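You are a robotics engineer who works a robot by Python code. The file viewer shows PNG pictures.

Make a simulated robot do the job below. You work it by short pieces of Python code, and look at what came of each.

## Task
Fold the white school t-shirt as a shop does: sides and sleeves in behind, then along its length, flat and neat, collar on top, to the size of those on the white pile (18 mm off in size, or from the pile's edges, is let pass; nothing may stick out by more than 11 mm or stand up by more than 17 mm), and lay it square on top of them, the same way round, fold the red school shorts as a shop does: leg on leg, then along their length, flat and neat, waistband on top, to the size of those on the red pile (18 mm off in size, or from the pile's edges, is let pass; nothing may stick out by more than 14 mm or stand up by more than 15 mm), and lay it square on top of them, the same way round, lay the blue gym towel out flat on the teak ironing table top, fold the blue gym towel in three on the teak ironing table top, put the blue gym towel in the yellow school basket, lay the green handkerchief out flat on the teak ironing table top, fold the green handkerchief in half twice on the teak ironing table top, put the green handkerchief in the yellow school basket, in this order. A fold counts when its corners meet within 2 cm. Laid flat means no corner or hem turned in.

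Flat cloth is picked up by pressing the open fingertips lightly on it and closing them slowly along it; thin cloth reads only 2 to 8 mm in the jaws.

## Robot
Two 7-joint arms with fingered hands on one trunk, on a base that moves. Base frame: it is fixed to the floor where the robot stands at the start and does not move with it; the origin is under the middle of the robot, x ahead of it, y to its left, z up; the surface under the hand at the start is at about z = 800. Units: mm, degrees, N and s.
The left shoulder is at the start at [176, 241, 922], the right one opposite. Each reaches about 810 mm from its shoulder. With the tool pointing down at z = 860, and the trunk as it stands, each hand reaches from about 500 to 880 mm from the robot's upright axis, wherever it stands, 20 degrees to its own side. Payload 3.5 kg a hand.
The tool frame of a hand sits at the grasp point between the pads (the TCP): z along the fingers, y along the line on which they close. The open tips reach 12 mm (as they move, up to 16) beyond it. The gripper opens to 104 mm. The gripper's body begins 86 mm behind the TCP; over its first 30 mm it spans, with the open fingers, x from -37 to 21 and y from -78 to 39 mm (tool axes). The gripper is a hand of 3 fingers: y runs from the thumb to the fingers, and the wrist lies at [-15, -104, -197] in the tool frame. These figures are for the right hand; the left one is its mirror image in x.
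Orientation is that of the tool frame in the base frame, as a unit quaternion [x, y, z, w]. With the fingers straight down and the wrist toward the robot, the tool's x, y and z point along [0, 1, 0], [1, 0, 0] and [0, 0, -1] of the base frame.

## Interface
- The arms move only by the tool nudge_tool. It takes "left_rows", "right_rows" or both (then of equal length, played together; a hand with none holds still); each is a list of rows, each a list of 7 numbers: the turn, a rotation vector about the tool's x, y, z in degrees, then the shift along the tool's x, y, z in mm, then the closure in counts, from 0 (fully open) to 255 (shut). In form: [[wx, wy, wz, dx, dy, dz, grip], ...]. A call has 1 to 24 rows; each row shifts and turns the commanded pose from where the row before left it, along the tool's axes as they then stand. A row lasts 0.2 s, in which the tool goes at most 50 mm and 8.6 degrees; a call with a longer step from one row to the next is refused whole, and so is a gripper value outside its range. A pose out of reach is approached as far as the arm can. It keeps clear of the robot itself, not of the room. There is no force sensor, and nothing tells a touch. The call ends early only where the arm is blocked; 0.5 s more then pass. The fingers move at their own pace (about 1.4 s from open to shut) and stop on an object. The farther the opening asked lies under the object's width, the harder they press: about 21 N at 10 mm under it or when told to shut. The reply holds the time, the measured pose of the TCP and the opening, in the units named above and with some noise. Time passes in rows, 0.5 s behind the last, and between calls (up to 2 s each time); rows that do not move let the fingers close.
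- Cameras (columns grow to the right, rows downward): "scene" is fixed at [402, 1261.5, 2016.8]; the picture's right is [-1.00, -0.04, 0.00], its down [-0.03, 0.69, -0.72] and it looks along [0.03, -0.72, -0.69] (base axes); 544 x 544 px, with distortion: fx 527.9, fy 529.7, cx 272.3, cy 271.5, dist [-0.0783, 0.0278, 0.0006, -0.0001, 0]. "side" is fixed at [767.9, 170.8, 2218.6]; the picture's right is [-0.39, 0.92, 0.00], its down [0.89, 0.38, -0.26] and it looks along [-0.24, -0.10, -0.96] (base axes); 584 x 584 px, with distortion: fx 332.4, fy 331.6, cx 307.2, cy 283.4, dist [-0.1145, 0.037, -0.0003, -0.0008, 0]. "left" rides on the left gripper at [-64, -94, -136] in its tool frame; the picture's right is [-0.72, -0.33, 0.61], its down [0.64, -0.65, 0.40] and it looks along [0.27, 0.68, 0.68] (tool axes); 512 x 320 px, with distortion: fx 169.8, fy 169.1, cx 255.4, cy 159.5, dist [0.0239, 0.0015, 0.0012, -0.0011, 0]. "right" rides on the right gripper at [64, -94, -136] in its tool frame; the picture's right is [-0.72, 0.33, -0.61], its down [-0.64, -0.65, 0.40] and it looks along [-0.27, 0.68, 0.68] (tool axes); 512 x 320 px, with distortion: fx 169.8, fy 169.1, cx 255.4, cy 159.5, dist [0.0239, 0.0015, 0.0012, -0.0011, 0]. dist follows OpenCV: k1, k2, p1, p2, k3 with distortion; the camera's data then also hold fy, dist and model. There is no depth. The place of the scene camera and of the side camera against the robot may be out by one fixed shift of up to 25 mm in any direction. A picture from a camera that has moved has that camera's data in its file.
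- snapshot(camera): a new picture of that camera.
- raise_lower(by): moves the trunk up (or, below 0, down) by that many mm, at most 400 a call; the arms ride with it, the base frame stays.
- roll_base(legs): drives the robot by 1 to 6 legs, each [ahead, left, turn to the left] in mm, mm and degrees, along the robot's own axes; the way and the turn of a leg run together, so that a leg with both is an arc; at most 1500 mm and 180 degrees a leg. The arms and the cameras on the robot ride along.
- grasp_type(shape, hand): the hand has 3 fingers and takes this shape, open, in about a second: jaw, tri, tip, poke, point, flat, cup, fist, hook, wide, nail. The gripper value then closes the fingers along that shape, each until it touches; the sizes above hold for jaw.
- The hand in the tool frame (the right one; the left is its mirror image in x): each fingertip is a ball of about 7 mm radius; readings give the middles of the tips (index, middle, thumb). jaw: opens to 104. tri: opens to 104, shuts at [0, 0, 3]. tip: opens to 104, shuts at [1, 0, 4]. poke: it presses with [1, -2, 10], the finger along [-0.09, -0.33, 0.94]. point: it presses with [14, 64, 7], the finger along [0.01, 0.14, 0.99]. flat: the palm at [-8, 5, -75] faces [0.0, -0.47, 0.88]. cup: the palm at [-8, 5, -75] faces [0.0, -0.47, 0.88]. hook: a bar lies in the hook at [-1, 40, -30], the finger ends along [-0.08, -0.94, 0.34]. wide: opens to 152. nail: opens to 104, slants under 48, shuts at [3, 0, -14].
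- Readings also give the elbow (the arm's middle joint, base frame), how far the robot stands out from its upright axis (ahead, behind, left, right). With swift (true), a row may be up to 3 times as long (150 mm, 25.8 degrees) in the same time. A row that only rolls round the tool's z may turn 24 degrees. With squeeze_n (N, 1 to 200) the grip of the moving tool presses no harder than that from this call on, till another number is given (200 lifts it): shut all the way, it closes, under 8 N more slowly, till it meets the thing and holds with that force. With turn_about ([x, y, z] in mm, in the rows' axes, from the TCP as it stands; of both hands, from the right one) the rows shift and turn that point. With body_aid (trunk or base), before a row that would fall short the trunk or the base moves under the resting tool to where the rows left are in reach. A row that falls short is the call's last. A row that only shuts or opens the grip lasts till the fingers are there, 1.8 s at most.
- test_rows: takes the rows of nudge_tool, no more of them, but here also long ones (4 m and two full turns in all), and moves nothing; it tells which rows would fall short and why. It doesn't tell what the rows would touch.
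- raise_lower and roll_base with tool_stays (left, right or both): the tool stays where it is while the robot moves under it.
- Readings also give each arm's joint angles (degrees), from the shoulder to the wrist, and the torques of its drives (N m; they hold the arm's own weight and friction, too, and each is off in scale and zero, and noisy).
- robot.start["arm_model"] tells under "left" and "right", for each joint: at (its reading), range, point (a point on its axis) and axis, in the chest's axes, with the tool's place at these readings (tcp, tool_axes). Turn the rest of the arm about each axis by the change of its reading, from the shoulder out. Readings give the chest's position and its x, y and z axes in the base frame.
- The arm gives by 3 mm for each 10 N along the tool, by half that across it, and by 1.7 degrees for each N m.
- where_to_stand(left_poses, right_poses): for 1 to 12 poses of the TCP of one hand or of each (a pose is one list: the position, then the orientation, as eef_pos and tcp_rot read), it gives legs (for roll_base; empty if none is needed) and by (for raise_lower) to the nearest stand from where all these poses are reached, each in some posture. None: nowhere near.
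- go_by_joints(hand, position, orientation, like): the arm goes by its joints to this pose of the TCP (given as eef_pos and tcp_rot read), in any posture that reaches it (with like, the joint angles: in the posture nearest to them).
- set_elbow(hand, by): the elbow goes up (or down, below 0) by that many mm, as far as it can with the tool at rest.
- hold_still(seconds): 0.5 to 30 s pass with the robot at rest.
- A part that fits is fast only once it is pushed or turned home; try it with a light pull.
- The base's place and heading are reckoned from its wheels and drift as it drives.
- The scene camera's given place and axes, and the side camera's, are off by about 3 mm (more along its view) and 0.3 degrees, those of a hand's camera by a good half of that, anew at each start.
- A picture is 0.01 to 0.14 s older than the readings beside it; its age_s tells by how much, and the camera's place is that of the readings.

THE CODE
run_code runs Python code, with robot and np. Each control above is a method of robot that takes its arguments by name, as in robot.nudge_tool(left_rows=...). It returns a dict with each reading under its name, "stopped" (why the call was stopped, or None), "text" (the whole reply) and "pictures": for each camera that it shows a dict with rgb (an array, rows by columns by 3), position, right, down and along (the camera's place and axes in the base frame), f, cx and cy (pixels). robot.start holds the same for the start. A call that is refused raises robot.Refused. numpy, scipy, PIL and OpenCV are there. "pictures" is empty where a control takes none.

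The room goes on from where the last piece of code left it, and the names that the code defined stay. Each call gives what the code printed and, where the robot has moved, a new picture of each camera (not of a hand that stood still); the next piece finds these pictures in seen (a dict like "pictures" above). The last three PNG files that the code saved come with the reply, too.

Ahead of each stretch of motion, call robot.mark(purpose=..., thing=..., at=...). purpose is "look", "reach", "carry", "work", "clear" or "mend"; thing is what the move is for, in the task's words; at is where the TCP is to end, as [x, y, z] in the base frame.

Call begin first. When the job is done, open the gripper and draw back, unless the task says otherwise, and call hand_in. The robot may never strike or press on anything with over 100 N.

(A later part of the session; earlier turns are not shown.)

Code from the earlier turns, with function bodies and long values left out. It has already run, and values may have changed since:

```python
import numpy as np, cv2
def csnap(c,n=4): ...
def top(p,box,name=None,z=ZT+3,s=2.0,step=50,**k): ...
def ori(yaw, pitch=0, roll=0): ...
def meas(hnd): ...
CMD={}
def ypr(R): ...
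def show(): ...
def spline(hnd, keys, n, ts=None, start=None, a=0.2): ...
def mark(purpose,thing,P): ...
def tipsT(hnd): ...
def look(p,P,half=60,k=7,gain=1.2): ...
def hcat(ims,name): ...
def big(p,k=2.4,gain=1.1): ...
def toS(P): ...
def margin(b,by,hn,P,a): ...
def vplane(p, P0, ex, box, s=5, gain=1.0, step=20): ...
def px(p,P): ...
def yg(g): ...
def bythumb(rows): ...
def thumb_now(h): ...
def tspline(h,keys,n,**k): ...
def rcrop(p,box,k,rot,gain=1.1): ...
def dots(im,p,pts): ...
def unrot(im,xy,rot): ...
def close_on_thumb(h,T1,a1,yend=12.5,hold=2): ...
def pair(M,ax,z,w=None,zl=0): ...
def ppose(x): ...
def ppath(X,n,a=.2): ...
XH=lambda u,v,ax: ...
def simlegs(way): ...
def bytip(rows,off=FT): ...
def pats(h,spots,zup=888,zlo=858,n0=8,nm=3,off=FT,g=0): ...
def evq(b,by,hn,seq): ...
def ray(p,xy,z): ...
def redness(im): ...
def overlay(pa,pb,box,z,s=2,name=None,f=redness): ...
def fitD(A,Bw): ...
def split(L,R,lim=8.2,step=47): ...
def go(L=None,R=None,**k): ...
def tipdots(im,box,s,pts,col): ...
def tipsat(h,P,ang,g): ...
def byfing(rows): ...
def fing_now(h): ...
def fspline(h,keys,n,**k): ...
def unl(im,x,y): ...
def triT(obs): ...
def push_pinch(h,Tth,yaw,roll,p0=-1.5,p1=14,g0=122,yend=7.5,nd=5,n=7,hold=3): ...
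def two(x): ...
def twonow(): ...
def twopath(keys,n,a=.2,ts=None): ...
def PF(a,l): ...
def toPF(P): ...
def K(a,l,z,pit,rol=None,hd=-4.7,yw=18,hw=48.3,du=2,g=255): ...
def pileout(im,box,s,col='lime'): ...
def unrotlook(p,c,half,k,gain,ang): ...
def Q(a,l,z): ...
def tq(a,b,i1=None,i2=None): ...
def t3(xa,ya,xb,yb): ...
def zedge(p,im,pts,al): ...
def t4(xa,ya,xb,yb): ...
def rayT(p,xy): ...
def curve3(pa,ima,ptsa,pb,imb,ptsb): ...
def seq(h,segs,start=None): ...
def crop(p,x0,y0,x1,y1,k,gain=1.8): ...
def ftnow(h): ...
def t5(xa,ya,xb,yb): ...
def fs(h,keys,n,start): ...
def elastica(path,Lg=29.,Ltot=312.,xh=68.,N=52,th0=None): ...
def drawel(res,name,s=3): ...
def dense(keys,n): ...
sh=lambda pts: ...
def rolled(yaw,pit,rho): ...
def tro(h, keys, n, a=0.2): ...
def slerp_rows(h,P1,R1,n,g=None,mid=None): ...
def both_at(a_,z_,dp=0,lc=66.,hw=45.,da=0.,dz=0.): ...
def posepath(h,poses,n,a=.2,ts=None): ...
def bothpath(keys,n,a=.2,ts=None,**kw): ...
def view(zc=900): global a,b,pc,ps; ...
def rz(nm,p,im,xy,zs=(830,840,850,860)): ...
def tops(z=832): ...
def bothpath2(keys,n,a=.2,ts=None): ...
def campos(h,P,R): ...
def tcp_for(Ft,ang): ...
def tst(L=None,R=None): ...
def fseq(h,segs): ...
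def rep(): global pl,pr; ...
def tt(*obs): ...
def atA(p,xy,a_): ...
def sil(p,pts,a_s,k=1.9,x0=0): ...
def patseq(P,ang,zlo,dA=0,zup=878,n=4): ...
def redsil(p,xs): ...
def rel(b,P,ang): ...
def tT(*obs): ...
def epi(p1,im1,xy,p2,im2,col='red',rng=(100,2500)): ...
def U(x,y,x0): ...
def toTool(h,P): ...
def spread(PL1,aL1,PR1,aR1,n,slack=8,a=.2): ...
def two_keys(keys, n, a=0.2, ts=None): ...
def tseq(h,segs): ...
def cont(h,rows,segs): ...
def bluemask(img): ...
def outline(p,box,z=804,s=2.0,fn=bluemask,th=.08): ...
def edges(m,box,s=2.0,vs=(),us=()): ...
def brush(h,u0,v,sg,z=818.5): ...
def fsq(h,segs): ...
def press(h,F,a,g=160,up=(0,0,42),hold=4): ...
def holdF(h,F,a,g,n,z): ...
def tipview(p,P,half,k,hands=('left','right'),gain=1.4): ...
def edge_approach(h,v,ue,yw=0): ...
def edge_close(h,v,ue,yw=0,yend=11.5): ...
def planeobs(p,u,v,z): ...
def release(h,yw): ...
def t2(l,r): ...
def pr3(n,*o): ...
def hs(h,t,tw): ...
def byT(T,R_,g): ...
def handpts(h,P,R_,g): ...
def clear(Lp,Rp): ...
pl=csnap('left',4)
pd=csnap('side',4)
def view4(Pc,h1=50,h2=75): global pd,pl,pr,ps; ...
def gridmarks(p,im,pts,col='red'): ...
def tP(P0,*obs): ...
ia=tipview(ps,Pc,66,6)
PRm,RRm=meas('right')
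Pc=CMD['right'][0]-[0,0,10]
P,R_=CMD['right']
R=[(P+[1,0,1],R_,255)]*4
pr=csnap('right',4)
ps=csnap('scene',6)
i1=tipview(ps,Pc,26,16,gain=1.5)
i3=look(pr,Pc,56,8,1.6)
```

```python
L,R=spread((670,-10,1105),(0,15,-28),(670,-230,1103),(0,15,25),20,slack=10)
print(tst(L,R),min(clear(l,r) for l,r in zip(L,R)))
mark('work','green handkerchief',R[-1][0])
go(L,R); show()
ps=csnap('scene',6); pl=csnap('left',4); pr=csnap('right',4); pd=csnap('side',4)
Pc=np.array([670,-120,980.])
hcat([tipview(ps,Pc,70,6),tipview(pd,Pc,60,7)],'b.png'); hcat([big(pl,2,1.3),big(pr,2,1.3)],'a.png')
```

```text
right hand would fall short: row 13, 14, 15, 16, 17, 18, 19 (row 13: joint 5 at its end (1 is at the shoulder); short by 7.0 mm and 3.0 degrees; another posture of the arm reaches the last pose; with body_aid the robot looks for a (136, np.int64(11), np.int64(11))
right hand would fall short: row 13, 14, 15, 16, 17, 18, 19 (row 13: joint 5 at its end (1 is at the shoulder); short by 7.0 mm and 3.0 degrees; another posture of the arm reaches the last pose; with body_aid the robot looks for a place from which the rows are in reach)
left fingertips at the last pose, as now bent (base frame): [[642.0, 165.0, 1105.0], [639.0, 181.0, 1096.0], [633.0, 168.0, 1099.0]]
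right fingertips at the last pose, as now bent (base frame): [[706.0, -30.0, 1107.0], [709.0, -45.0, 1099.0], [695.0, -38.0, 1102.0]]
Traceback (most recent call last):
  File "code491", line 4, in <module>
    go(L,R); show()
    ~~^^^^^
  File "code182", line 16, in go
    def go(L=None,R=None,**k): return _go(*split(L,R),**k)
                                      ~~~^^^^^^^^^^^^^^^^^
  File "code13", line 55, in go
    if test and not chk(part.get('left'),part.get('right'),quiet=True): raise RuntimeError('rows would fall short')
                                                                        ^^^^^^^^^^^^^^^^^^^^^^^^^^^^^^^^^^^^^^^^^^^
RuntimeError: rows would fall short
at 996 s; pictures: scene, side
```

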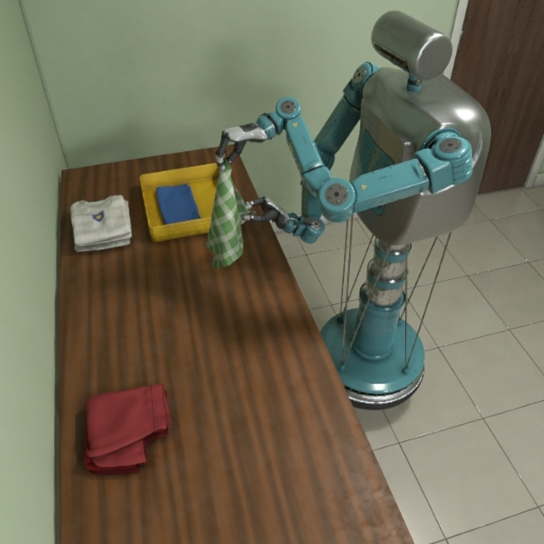

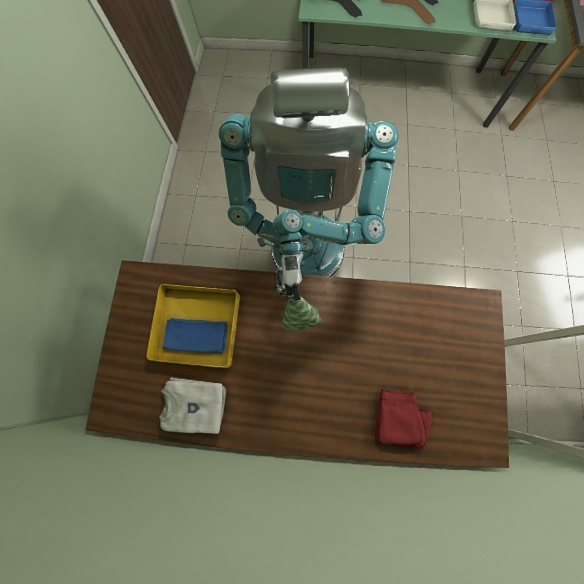

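```python
def spread2(PL,aL,PR,aR,mid,n=22,slack=10):
    L,R=spread(PL,aL,PR,aR,n,slack=slack)
    O=posepath('right',[(CMD['right'][0],mid,255),(CMD['right'][0],ori(*aR),255)],n,ts=[0,.5,1])
    return L,[(r[0],o[1],255) for r,o in zip(R,O)]
res=[]
for aR in [(0,15,25),(0,25,30),(8,25,25)]:
  for mid in [hs(35,10,60),hs(45,20,70),hs(25,5,75),hs(55,15,55),hs(15,35,40),hs(0,30,70)]:
    L,R=spread2((660,-10,1105),(0,aR[1],-28),(660,-230,1103),aR,mid)
    t_=tst(L,R); print(aR,np.round(ypr(mid)),t_[:90]); 
    if t_.startswith('every'): res.append((aR,mid,L,R))
```

```text
(0, 15, 25) [29. 78. 29.] right hand would fall short: row 19, 20, 21 (row 19: joint 3, 5 at its end (1 is at the sh
(0, 15, 25) [38. 69. 19.] every row is in reach
(0, 15, 25) [24. 85. 15.] right hand would fall short: row 19, 20, 21, 22 (row 19: joint 3, 5 at its end (1 is at th
(0, 15, 25) [45. 72. 34.] every row is in reach
(0, 15, 25) [-19.  43.  39.] right hand would fall short: row 16, 17, 18, 19, 20, 21 (row 16: joint 5 at its end (1 is 
(0, 15, 25) [-10.  58.  17.] right hand would fall short: row 17, 18, 19, 20, 21 (row 17: joint 5 at its end (1 is at t
(0, 25, 30) [29. 78. 29.] right hand would fall short: row 19, 20, 21 (row 19: joint 5 at its end (1 is at the shoul
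(0, 25, 30) [38. 69. 19.] every row is in reach
(0, 25, 30) [24. 85. 15.] right hand would fall short: row 19, 20, 21 (row 19: joint 5 at its end (1 is at the shoul
(0, 25, 30) [45. 72. 34.] every row is in reach
(0, 25, 30) [-19.  43.  39.] right hand would fall short: row 16, 17, 18, 19, 20, 21 (row 16: joint 5 at its end (1 is 
(0, 25, 30) [-10.  58.  17.] right hand would fall short: row 18, 19, 20, 21 (row 18: joint 5 at its end (1 is at the s
(8, 25, 25) [29. 78. 29.] right hand would fall short: row 21 (row 21: joint 3, 5 at its end (1 is at the shoulder);
(8, 25, 25) [38. 69. 19.] every row is in reach
(8, 25, 25) [24. 85. 15.] every row is in reach
(8, 25, 25) [45. 72. 34.] every row is in reach
(8, 25, 25) [-19.  43.  39.] right hand would fall short: row 16, 17, 18, 19, 20, 21 (row 16: joint 5 at its end (1 is 
(8, 25, 25) [-10.  58.  17.] right hand would fall short: row 17, 18, 19, 20, 21 (row 17: joint 5 at its end (1 is at t
at 996 s; pictures: scene, side
```

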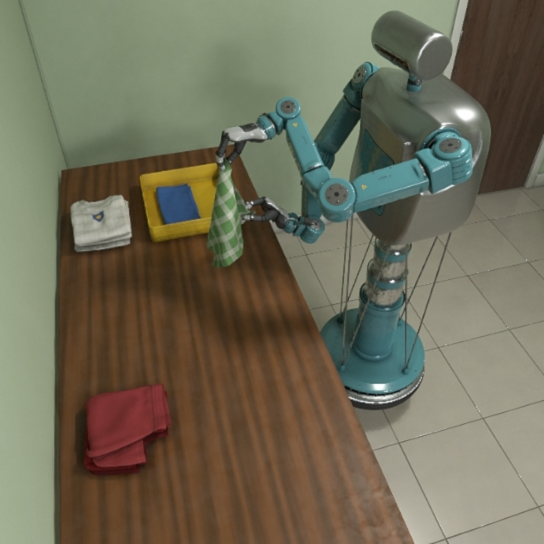

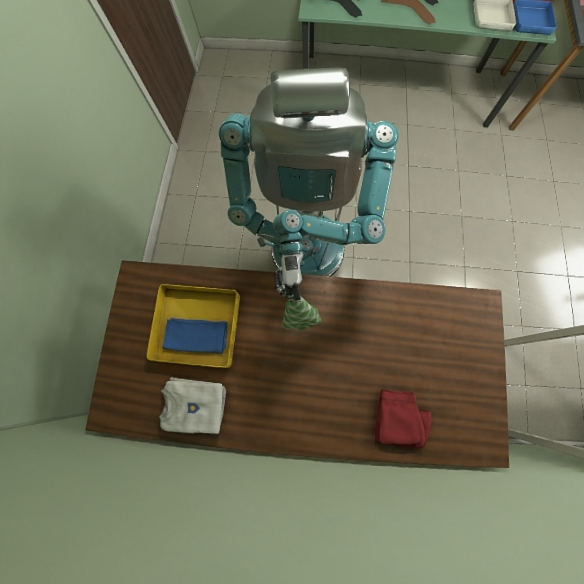

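```python
L,R=spread2((660,-10,1105),(0,18,-28),(660,-230,1103),(3,18,25),hs(50,20,62),slack=12)
print(tst(L,R),min(clear(l,r) for l,r in zip(L,R)))
mark('work','green handkerchief',R[-1][0])
go(L,R); show()
ps=csnap('scene',6); pl=csnap('left',4); pr=csnap('right',4); pd=csnap('side',4)
Pc=np.array([660,-120,980.])
hcat([tipview(ps,Pc,70,6),tipview(pd,Pc,60,7)],'b.png'); hcat([big(pl,2,1.3),big(pr,2,1.3)],'a.png')
```

```text
every row is in reach (158, np.int64(11), np.int64(11))
left P [ 659.6   -9.2 1105.2] ypr [ -0.1  18.4 -28. ] w 0.0 meas-cmd [-0.4  0.8  0.2] tips [[-7.0, -2.2, 3.1], [10.7, 0.0, 3.3], [-0.1, -9.7, 4.0]] tipz [1098.3 1090.4 1092.2]
     q [55.7, 22.4, -41.3, 82.1, 28.5, -54.1, 54.3] tau [12.83, 0.83, 5.04, 4.13, -0.32, 0.71, 0.06]
right P [ 660.7 -228.  1104.1] ypr [ 3.2 17.9 25. ] w 2.5 meas-cmd [0.7 2.  1.1] tips [[5.8, 7.6, 4.1], [-10.8, 6.7, 3.0], [0.2, -5.1, 1.3]] tipz [1098.1 1091.8 1094.6]
     q [50.9, 11.8, -25.2, 79.7, 24.8, -60.3, 34.9] tau [20.63, -0.05, 1.64, 5.66, -0.02, 1.17, 0.08]
(picture shrunk)
at 1002 s; pictures: scene, right, left, side, b.png, a.png
```

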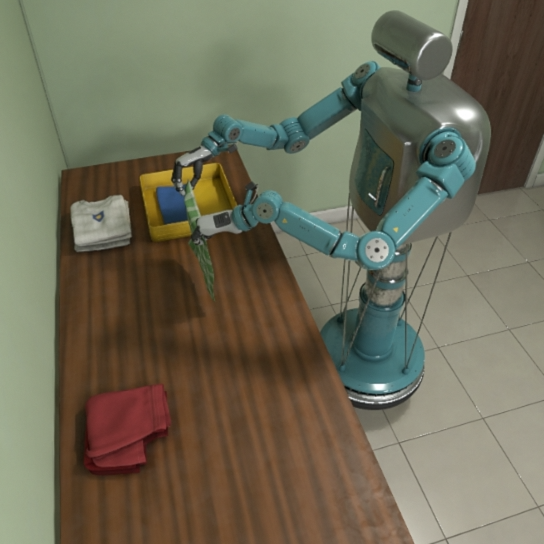

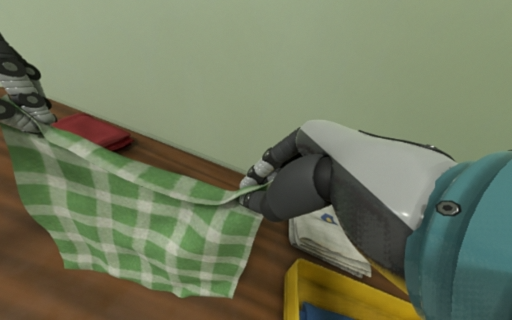

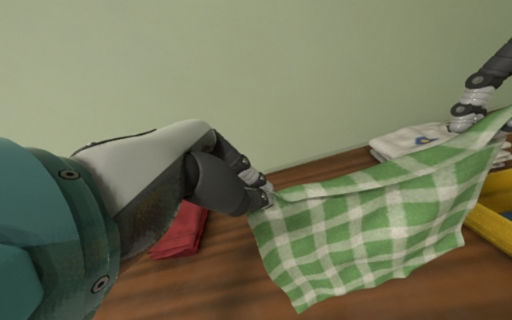

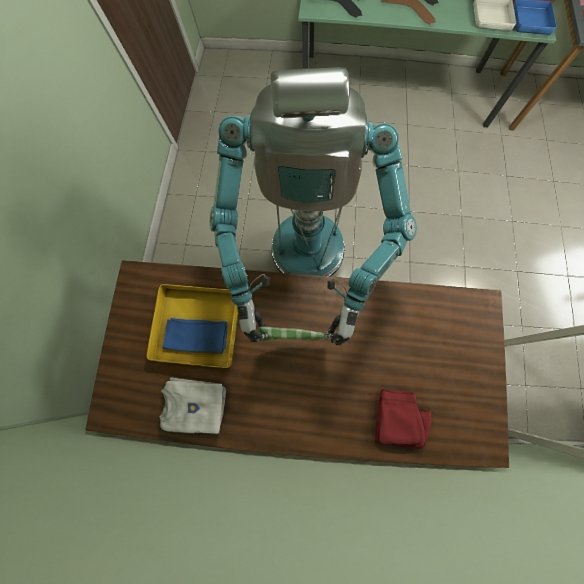

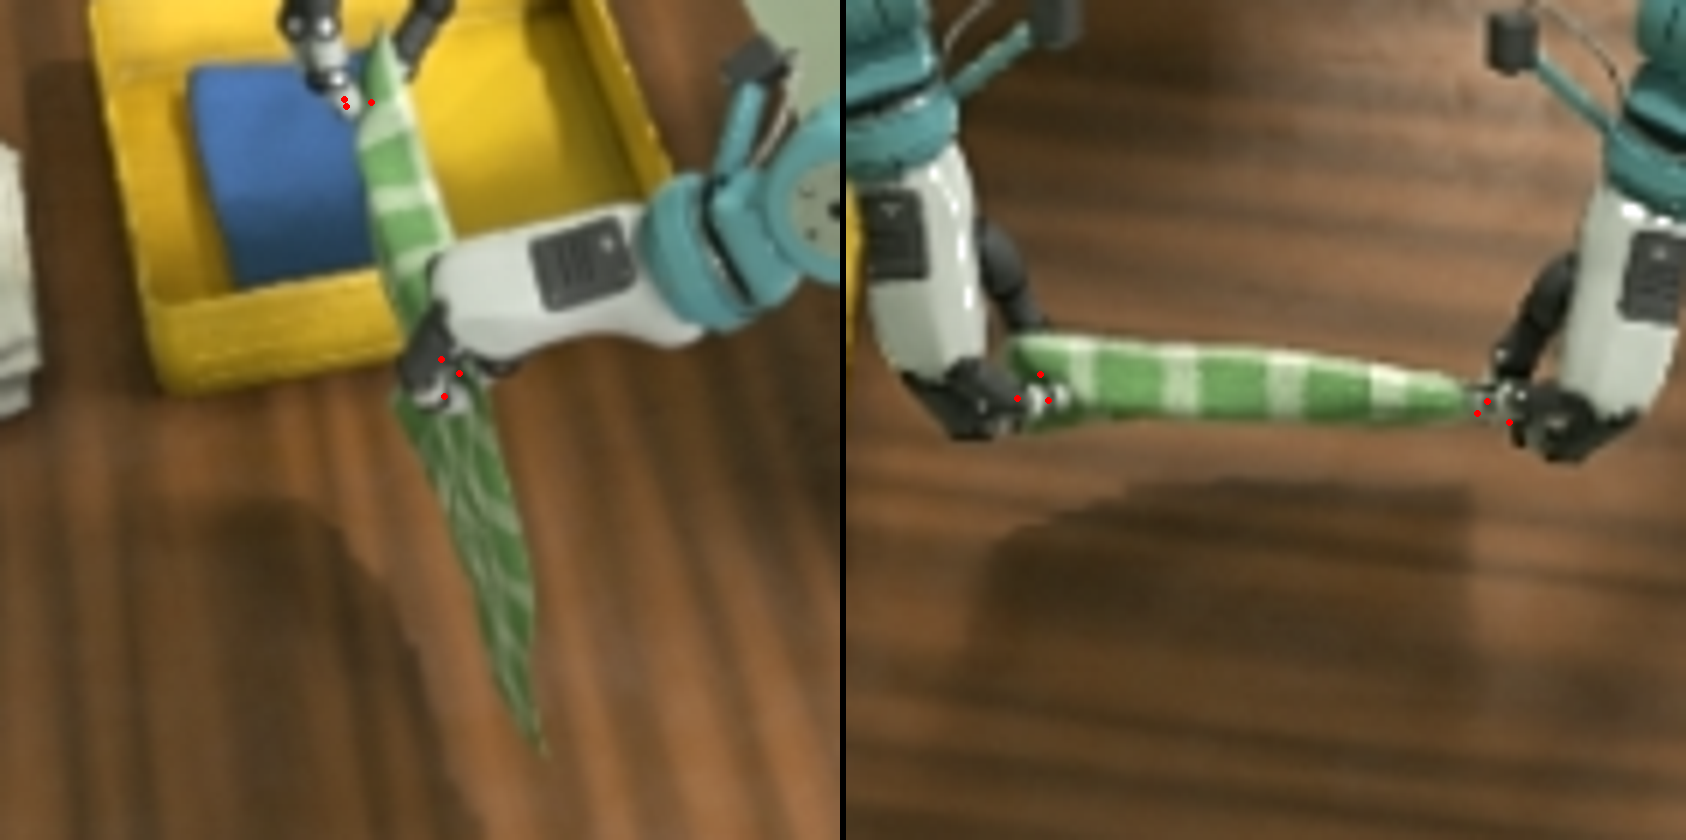

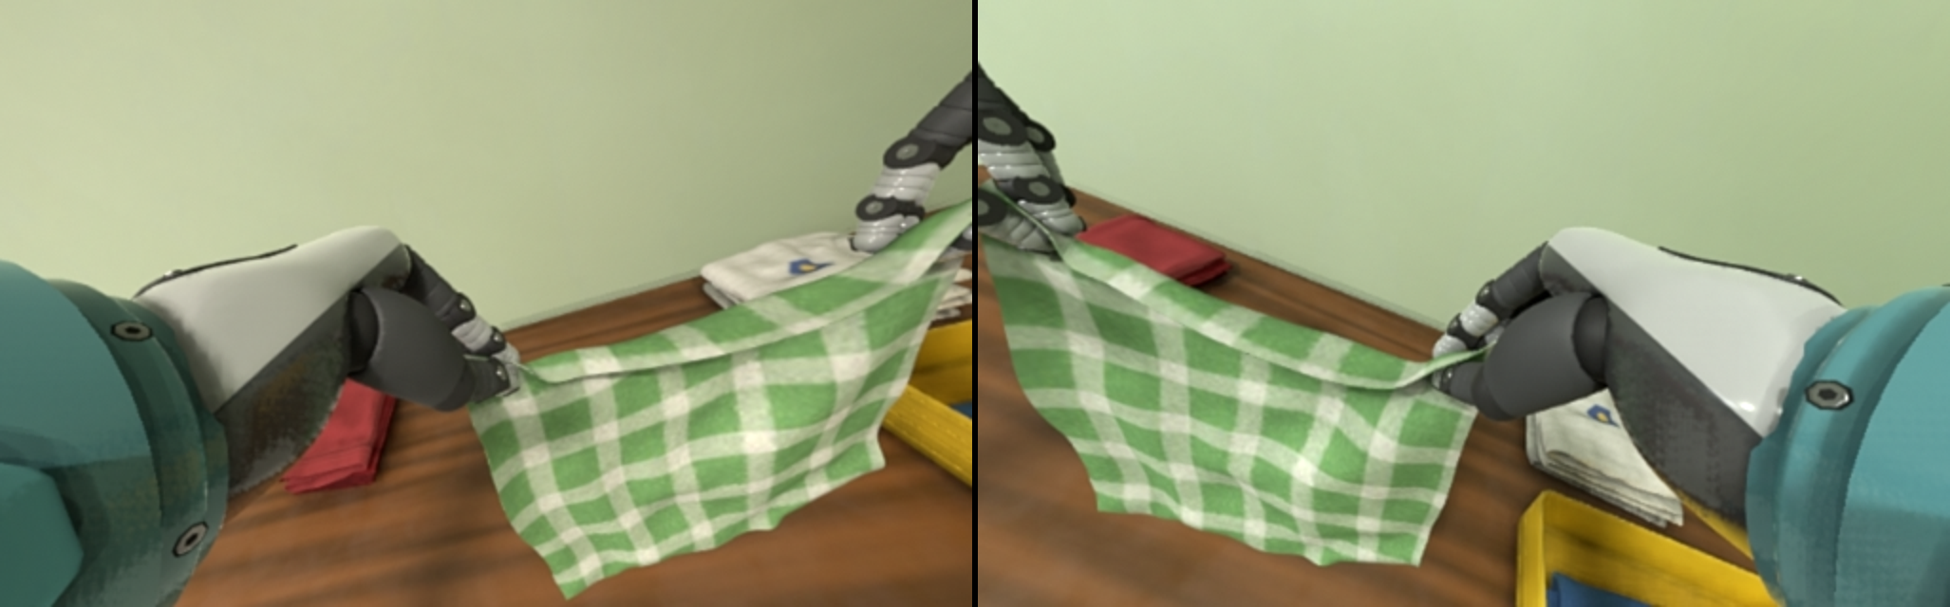

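```python
il=big(pl,1,1); il.info['map']=(0,0,2*1950/2054); ir=big(pr,1,1); ir.info['map']=(0,0,2*1950/2054)
A,e=tP((640,20,860),(pl,il,568,598),(pr,ir,1098-978,510)); print(A,e)
B,e=tP((660,-250,860),(pl,il,884,466),(pr,ir,1418-978,565)); print(B,e,np.linalg.norm(A-B))
def lay(keys,n,a=.15):
    X=np.array([[CMD['left'][0][0],CMD['left'][0][2]]]+[[k[0],k[1]] for k in keys],float); d=np.linalg.norm(np.diff(X,axis=0),axis=1); ts=np.r_[0,np.cumsum(d)]/d.sum()
    L=spline('left',[(np.array([k[0],-119+k[2]/2,k[1]+2.]),(0,k[3],-26),255) for k in keys],n,ts=ts,a=a)
    R=spline('right',[(np.array([k[0]-3,-120-k[2]/2,k[1]-1.]),(3,k[3],25),255) for k in keys],n,ts=ts,a=a)
    return L,R
L,R=lay([(655,1058,220,20),(590,985,221,28),(500,900,222,38),(440,842,222,44),(412,821,222,45)],24)
print(tst(L,R),clear(L[-1],R[-1]))
for h,r in(('left',L[-1]),('right',R[-1])):
    H=handpts(h,*r); print(np.round([ (H[i*5:i*5+5,2]-H[i*5:i*5+5,3]).min() for i in range(len(H)//5)]))
```

```text
[633.9  -4.7 854.2] 2.1
[ 650.  -266.4  905.1] 1.1 267.08970403218467
every row is in reach (98, np.int64(11), np.int64(11))
[819. 846. 864. 811. 838. 854. 808. 814. 812. 842. 830. 856. 868.]
[816. 843. 861. 809. 836. 852. 805. 811. 809. 840. 828. 852. 864.]
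at 1003 s; pictures: scene, side
```

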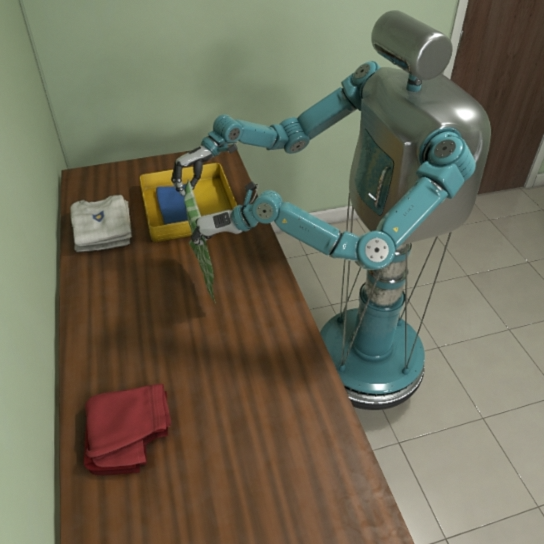

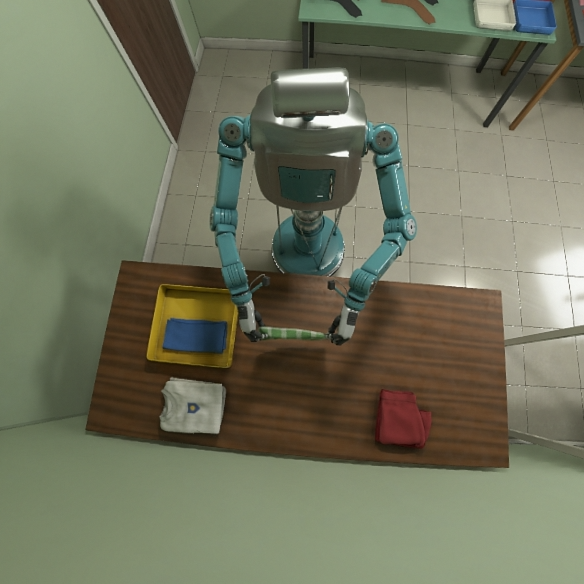

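```python
def lay2(keys,n,a=.15):
    # keys: u,z of left, pitch, du,dz of right, dist
    X=np.array([[CMD['left'][0][0],CMD['left'][0][2]]]+[[k[0],k[1]] for k in keys],float); d=np.linalg.norm(np.diff(X,axis=0),axis=1); ts=np.r_[0,np.cumsum(d)]/d.sum()
    L=spline('left',[(np.array([k[0],-8.,k[1]]),(0,k[2],-26),255) for k in keys],n,ts=ts,a=a)
    R=spline('right',[(np.array([k[0]+k[3],-8-np.sqrt(k[5]**2-k[3]**2-k[4]**2),k[1]+k[4]]),(3,k[2],25),255) for k in keys],n,ts=ts,a=a)
    return L,R
L,R=lay2([(662,1066,20,-2,-32,221),(600,995,26,4,-30,222),(505,905,36,12,-24,222),(435,845,44,22,-10,222),(402,822,45,27,-1,222)],24)
print(tst(L,R),clear(L[-1],R[-1]))
mark('work','green handkerchief',R[-1][0])
go(L,R); show()
ps=csnap('scene',6); pl=csnap('left',4); pr=csnap('right',4); pd=csnap('side',6)
box=(330,730,-330,90)
hcat([top(pd,box,None,z=803,s=2,gain=1.4),top(ps,box,None,z=803,s=2,gain=1.4)],'b.png'); hcat([big(pl,2,1.3),big(pr,2,1.3)],'a.png')
```

```text
every row is in reach (97, np.int64(11), np.int64(11))
left P [402.6  -8.3 821.7] ypr [ -0.3  44.9 -25.9] w 0.0 meas-cmd [ 0.6 -0.3 -0.3] tips [[-7.0, -2.2, 3.1], [10.7, 0.0, 3.3], [1.7, -9.3, 3.7]] tipz [814.4 807.9 805.7]
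     q [-8.0, 14.8, -37.2, 84.1, -106.4, -36.4, 147.0] tau [2.2, 0.29, 1.42, 4.67, -0.48, -0.53, 0.05]
right P [ 427.5 -227.5  821.9] ypr [ 3.  44.7 25.1] w 2.5 meas-cmd [-1.5  0.9  0.9] tips [[5.8, 7.8, 2.3], [-10.8, 6.7, 3.0], [0.2, -5.1, 1.3]] tipz [820.9 812.7 810.9]
     q [-2.5, 15.8, -39.4, 81.0, -104.4, -33.7, 147.2] tau [5.25, -0.16, 0.33, 6.38, -0.29, -0.85, 0.13]
(picture shrunk)
at 1009 s; pictures: scene, right, left, side, b.png, a.png
```

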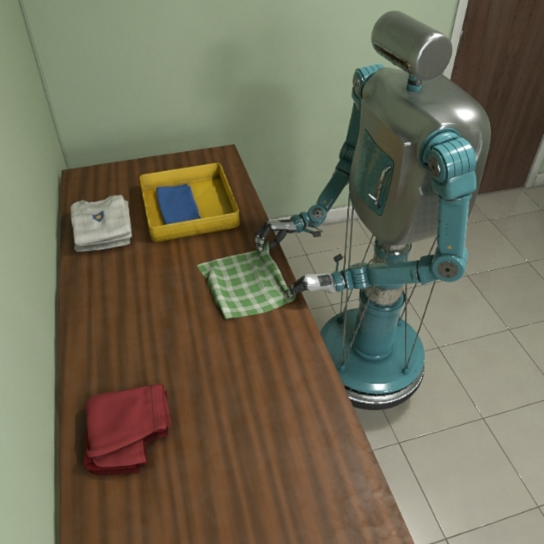

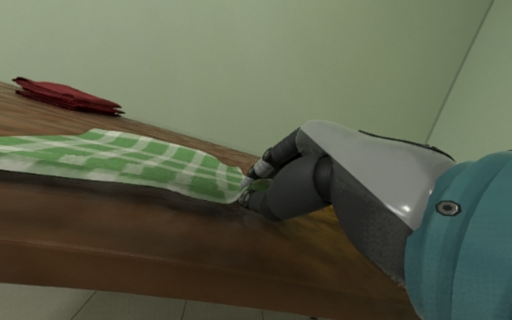

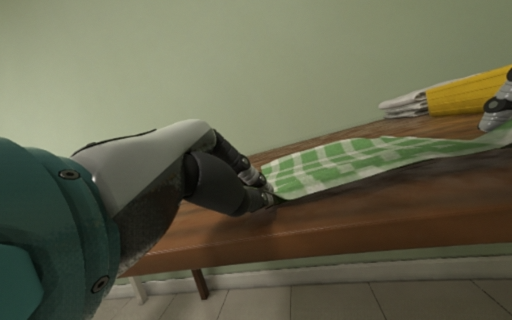

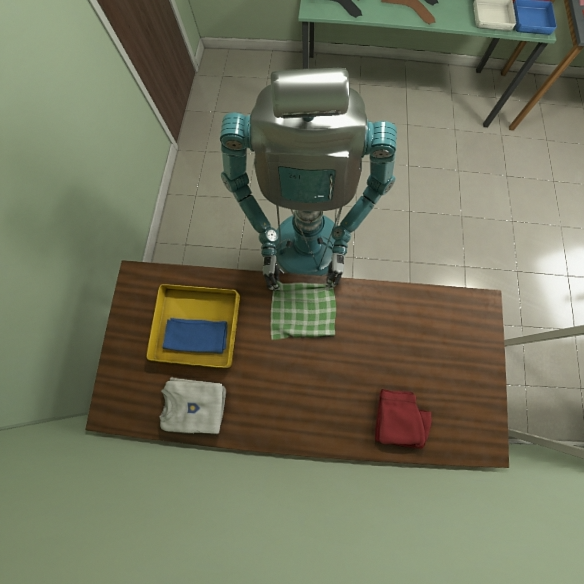

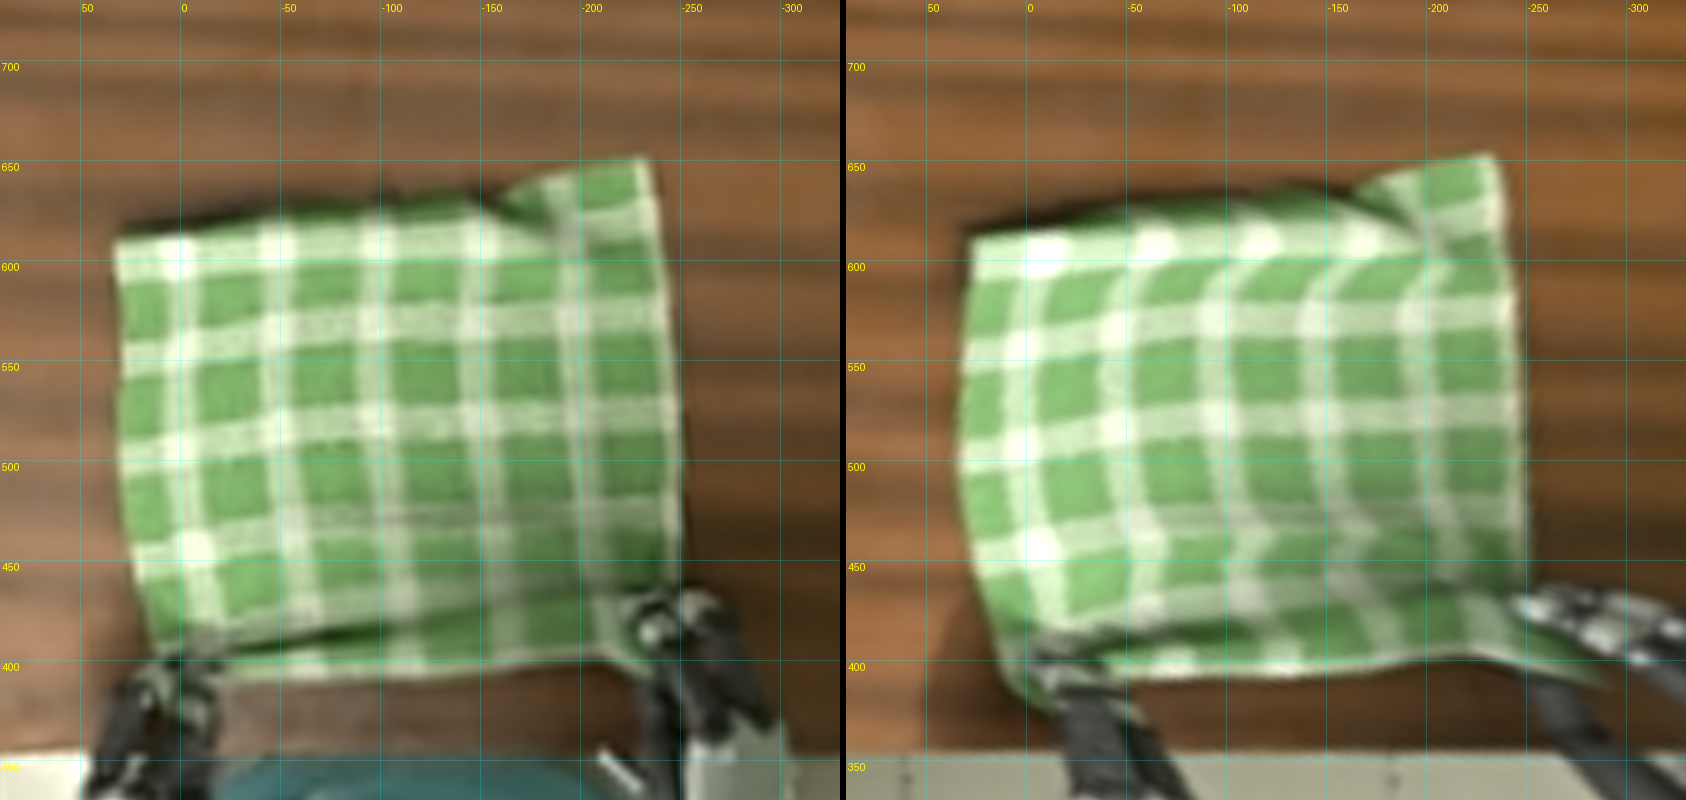

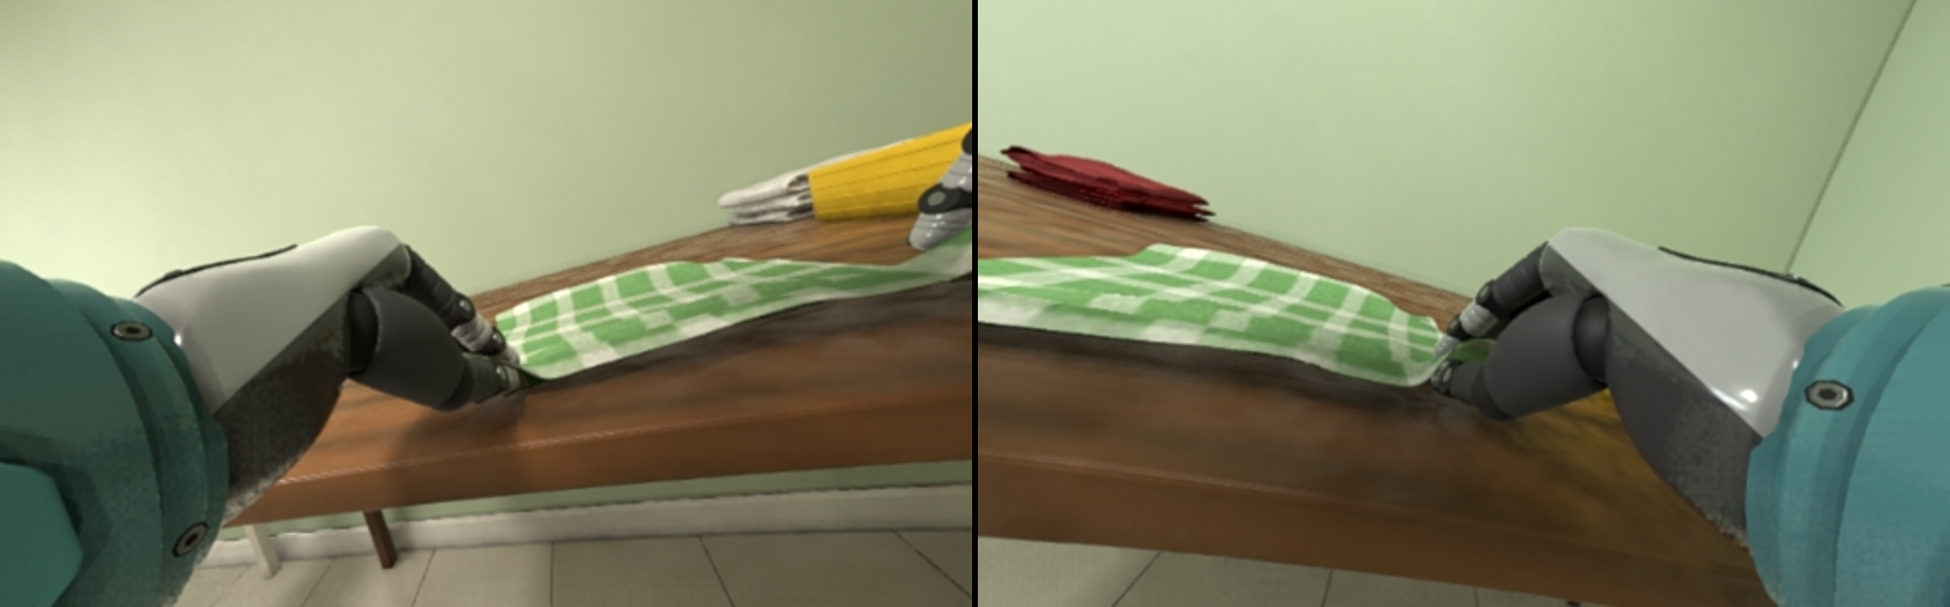

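```python
L=spline('left',[(np.array([363,-8,820.]),(0,48,-26),255)],6,a=.25)
R=spline('right',[(np.array([386,-228.5,819.]),(3,48,25),255)],6,a=.25)
print(tst(L,R))
mark('work','green handkerchief',R[-1][0])
go(L,R); show()
def tv(box=(310,710,-330,90),z=803,s=2):
    global ps,pd
    ps=csnap('scene',6); pd=csnap('side',6)
    hcat([top(pd,box,None,z=z,s=s,gain=1.4),top(ps,box,None,z=z,s=s,gain=1.4)],'b.png')
tv()
```

```text
every row is in reach
left P [364.9  -7.2 820.3] ypr [  0.2  47.6 -26.2] w 0.0 meas-cmd [1.9 0.8 0.3] tips [[-7.0, -1.7, 1.9], [10.7, 0.0, 3.3], [1.7, -9.3, 3.7]] tipz [814.1 806.6 804.2]
     q [-11.9, 16.1, -40.7, 84.2, -111.4, -44.8, 151.7] tau [0.79, 0.95, 1.34, 4.41, -0.54, -0.67, 0.04]
right P [ 385.9 -227.2  821. ] ypr [ 3.4 48.2 24.9] w 2.5 meas-cmd [-0.1  1.3  2. ] tips [[5.8, 7.8, 2.3], [-10.8, 6.7, 3.0], [0.2, -5.1, 1.3]] tipz [820.3 812.2 809.9]
     q [-6.9, 17.7, -43.1, 82.4, -109.8, -42.2, 151.6] tau [4.21, 0.17, 0.01, 5.52, -0.43, -1.09, 0.19]
at 1010 s; pictures: scene, right, left, side, b.png
```

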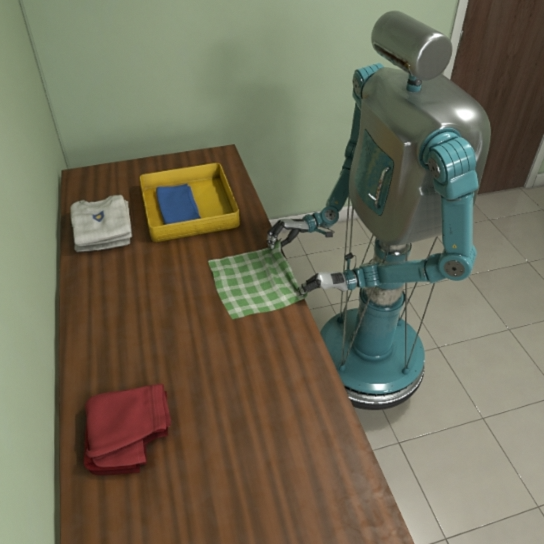

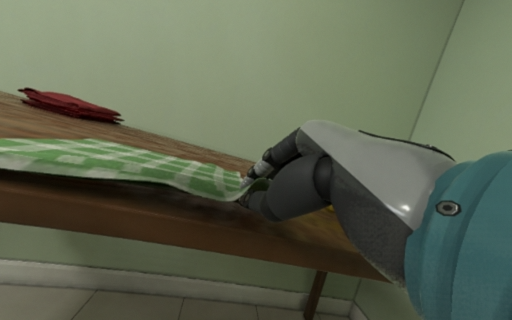

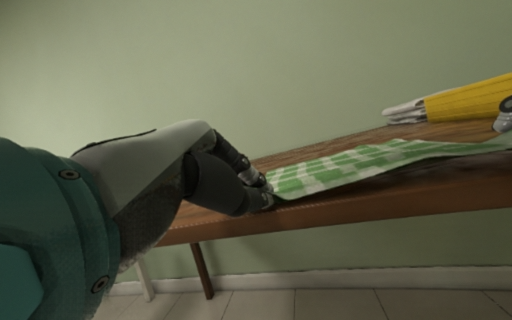

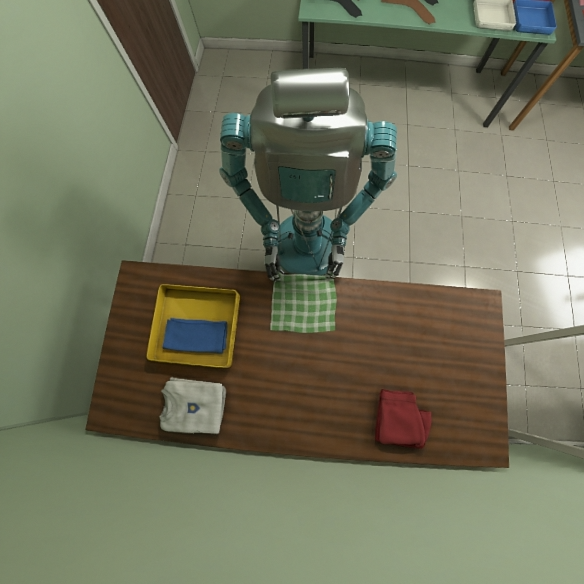

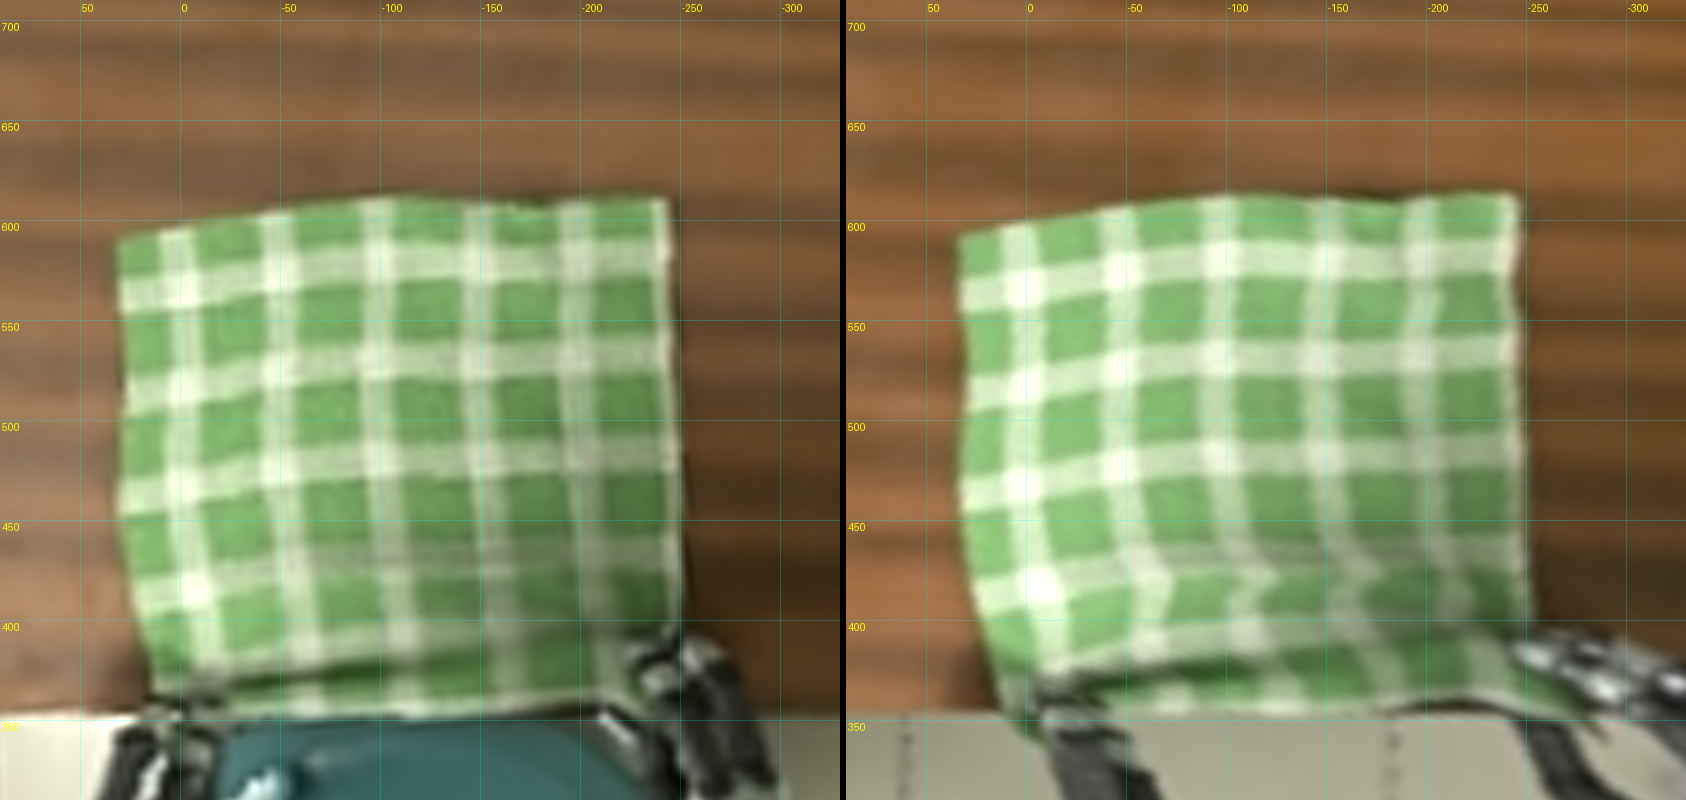

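```python
TL=tipsT('left')[2]; TR=tipsT('right')[2]; print(TL,TR,thumb_now('left'),thumb_now('right'))
def relrows(h,sg,dz):
    P,R_=CMD[h]; T0=P+R_@np.array([0,-8,3.]); a=np.array(ypr(R_)); out=[]
    keys=[((0,0,dz*.5),235,0),((-2,0,dz),210,0),((-6,sg*2,dz),185,0),((-14,sg*5,dz),165,0),((-26,sg*9,dz-1),160,0),((-40,sg*13,dz-3),160,0),((-54,sg*17,dz-2),160,-2),((-64,sg*20,dz+8),160,-5),((-68,sg*22,dz+28),160,-10),((-68,sg*22,dz+45),160,-14)]
    for d,g,dp in keys:
        Rr=ori(a[0],a[1]+dp,a[2]); out.append((T0+np.array(d)-Rr@np.array([0,-max(8,yg(g)),3.]),Rr,g))
    return out
L=relrows('left',1,-1); R=relrows('right',-1,-5)
print(tst(L,R))
for h,rows in(('left',L),('right',R)):
    for r in rows[:6]:
        H=handpts(h,*r); m=H[:,0]+H[:,3]>350; print(h,round((H[m,2]-H[m,3]).min()) if m.any() else None,end='; ')
```

```text
[361.33215727  -9.78314723 811.15104517] [ 383.30562355 -225.22274851  816.85228567] [359.87638963 -11.48616865 812.85229503] [ 382.70477487 -225.30719009  811.79254162]
every row is in reach
left 803; left 803; left 803; left 803; left 833; left 831; right 800; right 798; right 798; right 798; right 797; right 795;
at 1010 s; pictures: scene, side
```

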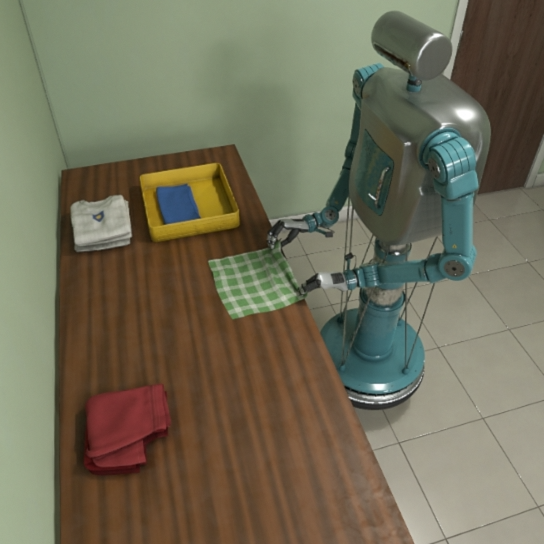

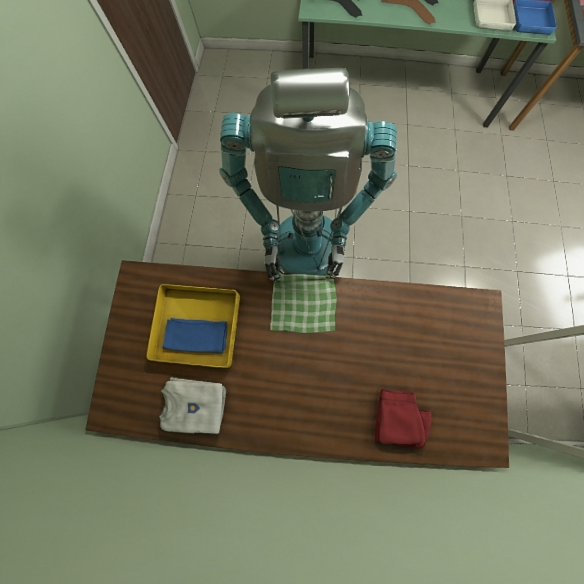

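```python
R=relrows('right',-1,0)
mark('clear','green handkerchief',R[-1][0])
go(L,R); show()
tv(); pl=csnap('left',4); pr=csnap('right',4); hcat([big(pl,2,1.3),big(pr,2,1.3)],'a.png')
```

```text
left P [313.1  18.6 871.5] ypr [  0.1  33.9 -26. ] w 37.8 meas-cmd [ 0.7  0.5 -1. ] tips [[-6.0, 25.4, 4.4], [11.8, 25.9, 4.5], [0.9, -27.4, 3.3]] tipz [876.6 868.9 847.9]
     q [-28.9, 23.5, -28.0, 114.6, -78.2, -26.0, 115.7] tau [-0.75, 2.12, 1.13, 5.06, -0.43, -0.08, 0.09]
right P [ 336.3 -252.9  875.3] ypr [ 3.  34.3 25.1] w 37.7 meas-cmd [0.7 0.7 2.7] tips [[6.1, 25.8, 4.2], [-10.8, 26.8, 4.3], [0.1, -27.4, 3.9]] tipz [880.9 874.2 851.4]
     q [-23.5, 25.7, -29.9, 113.7, -70.1, -24.8, 109.2] tau [0.0, 0.83, 0.25, 6.48, -0.35, 0.17, 0.25]
(picture shrunk)
at 1013 s; pictures: scene, right, left, side, b.png, a.png
```

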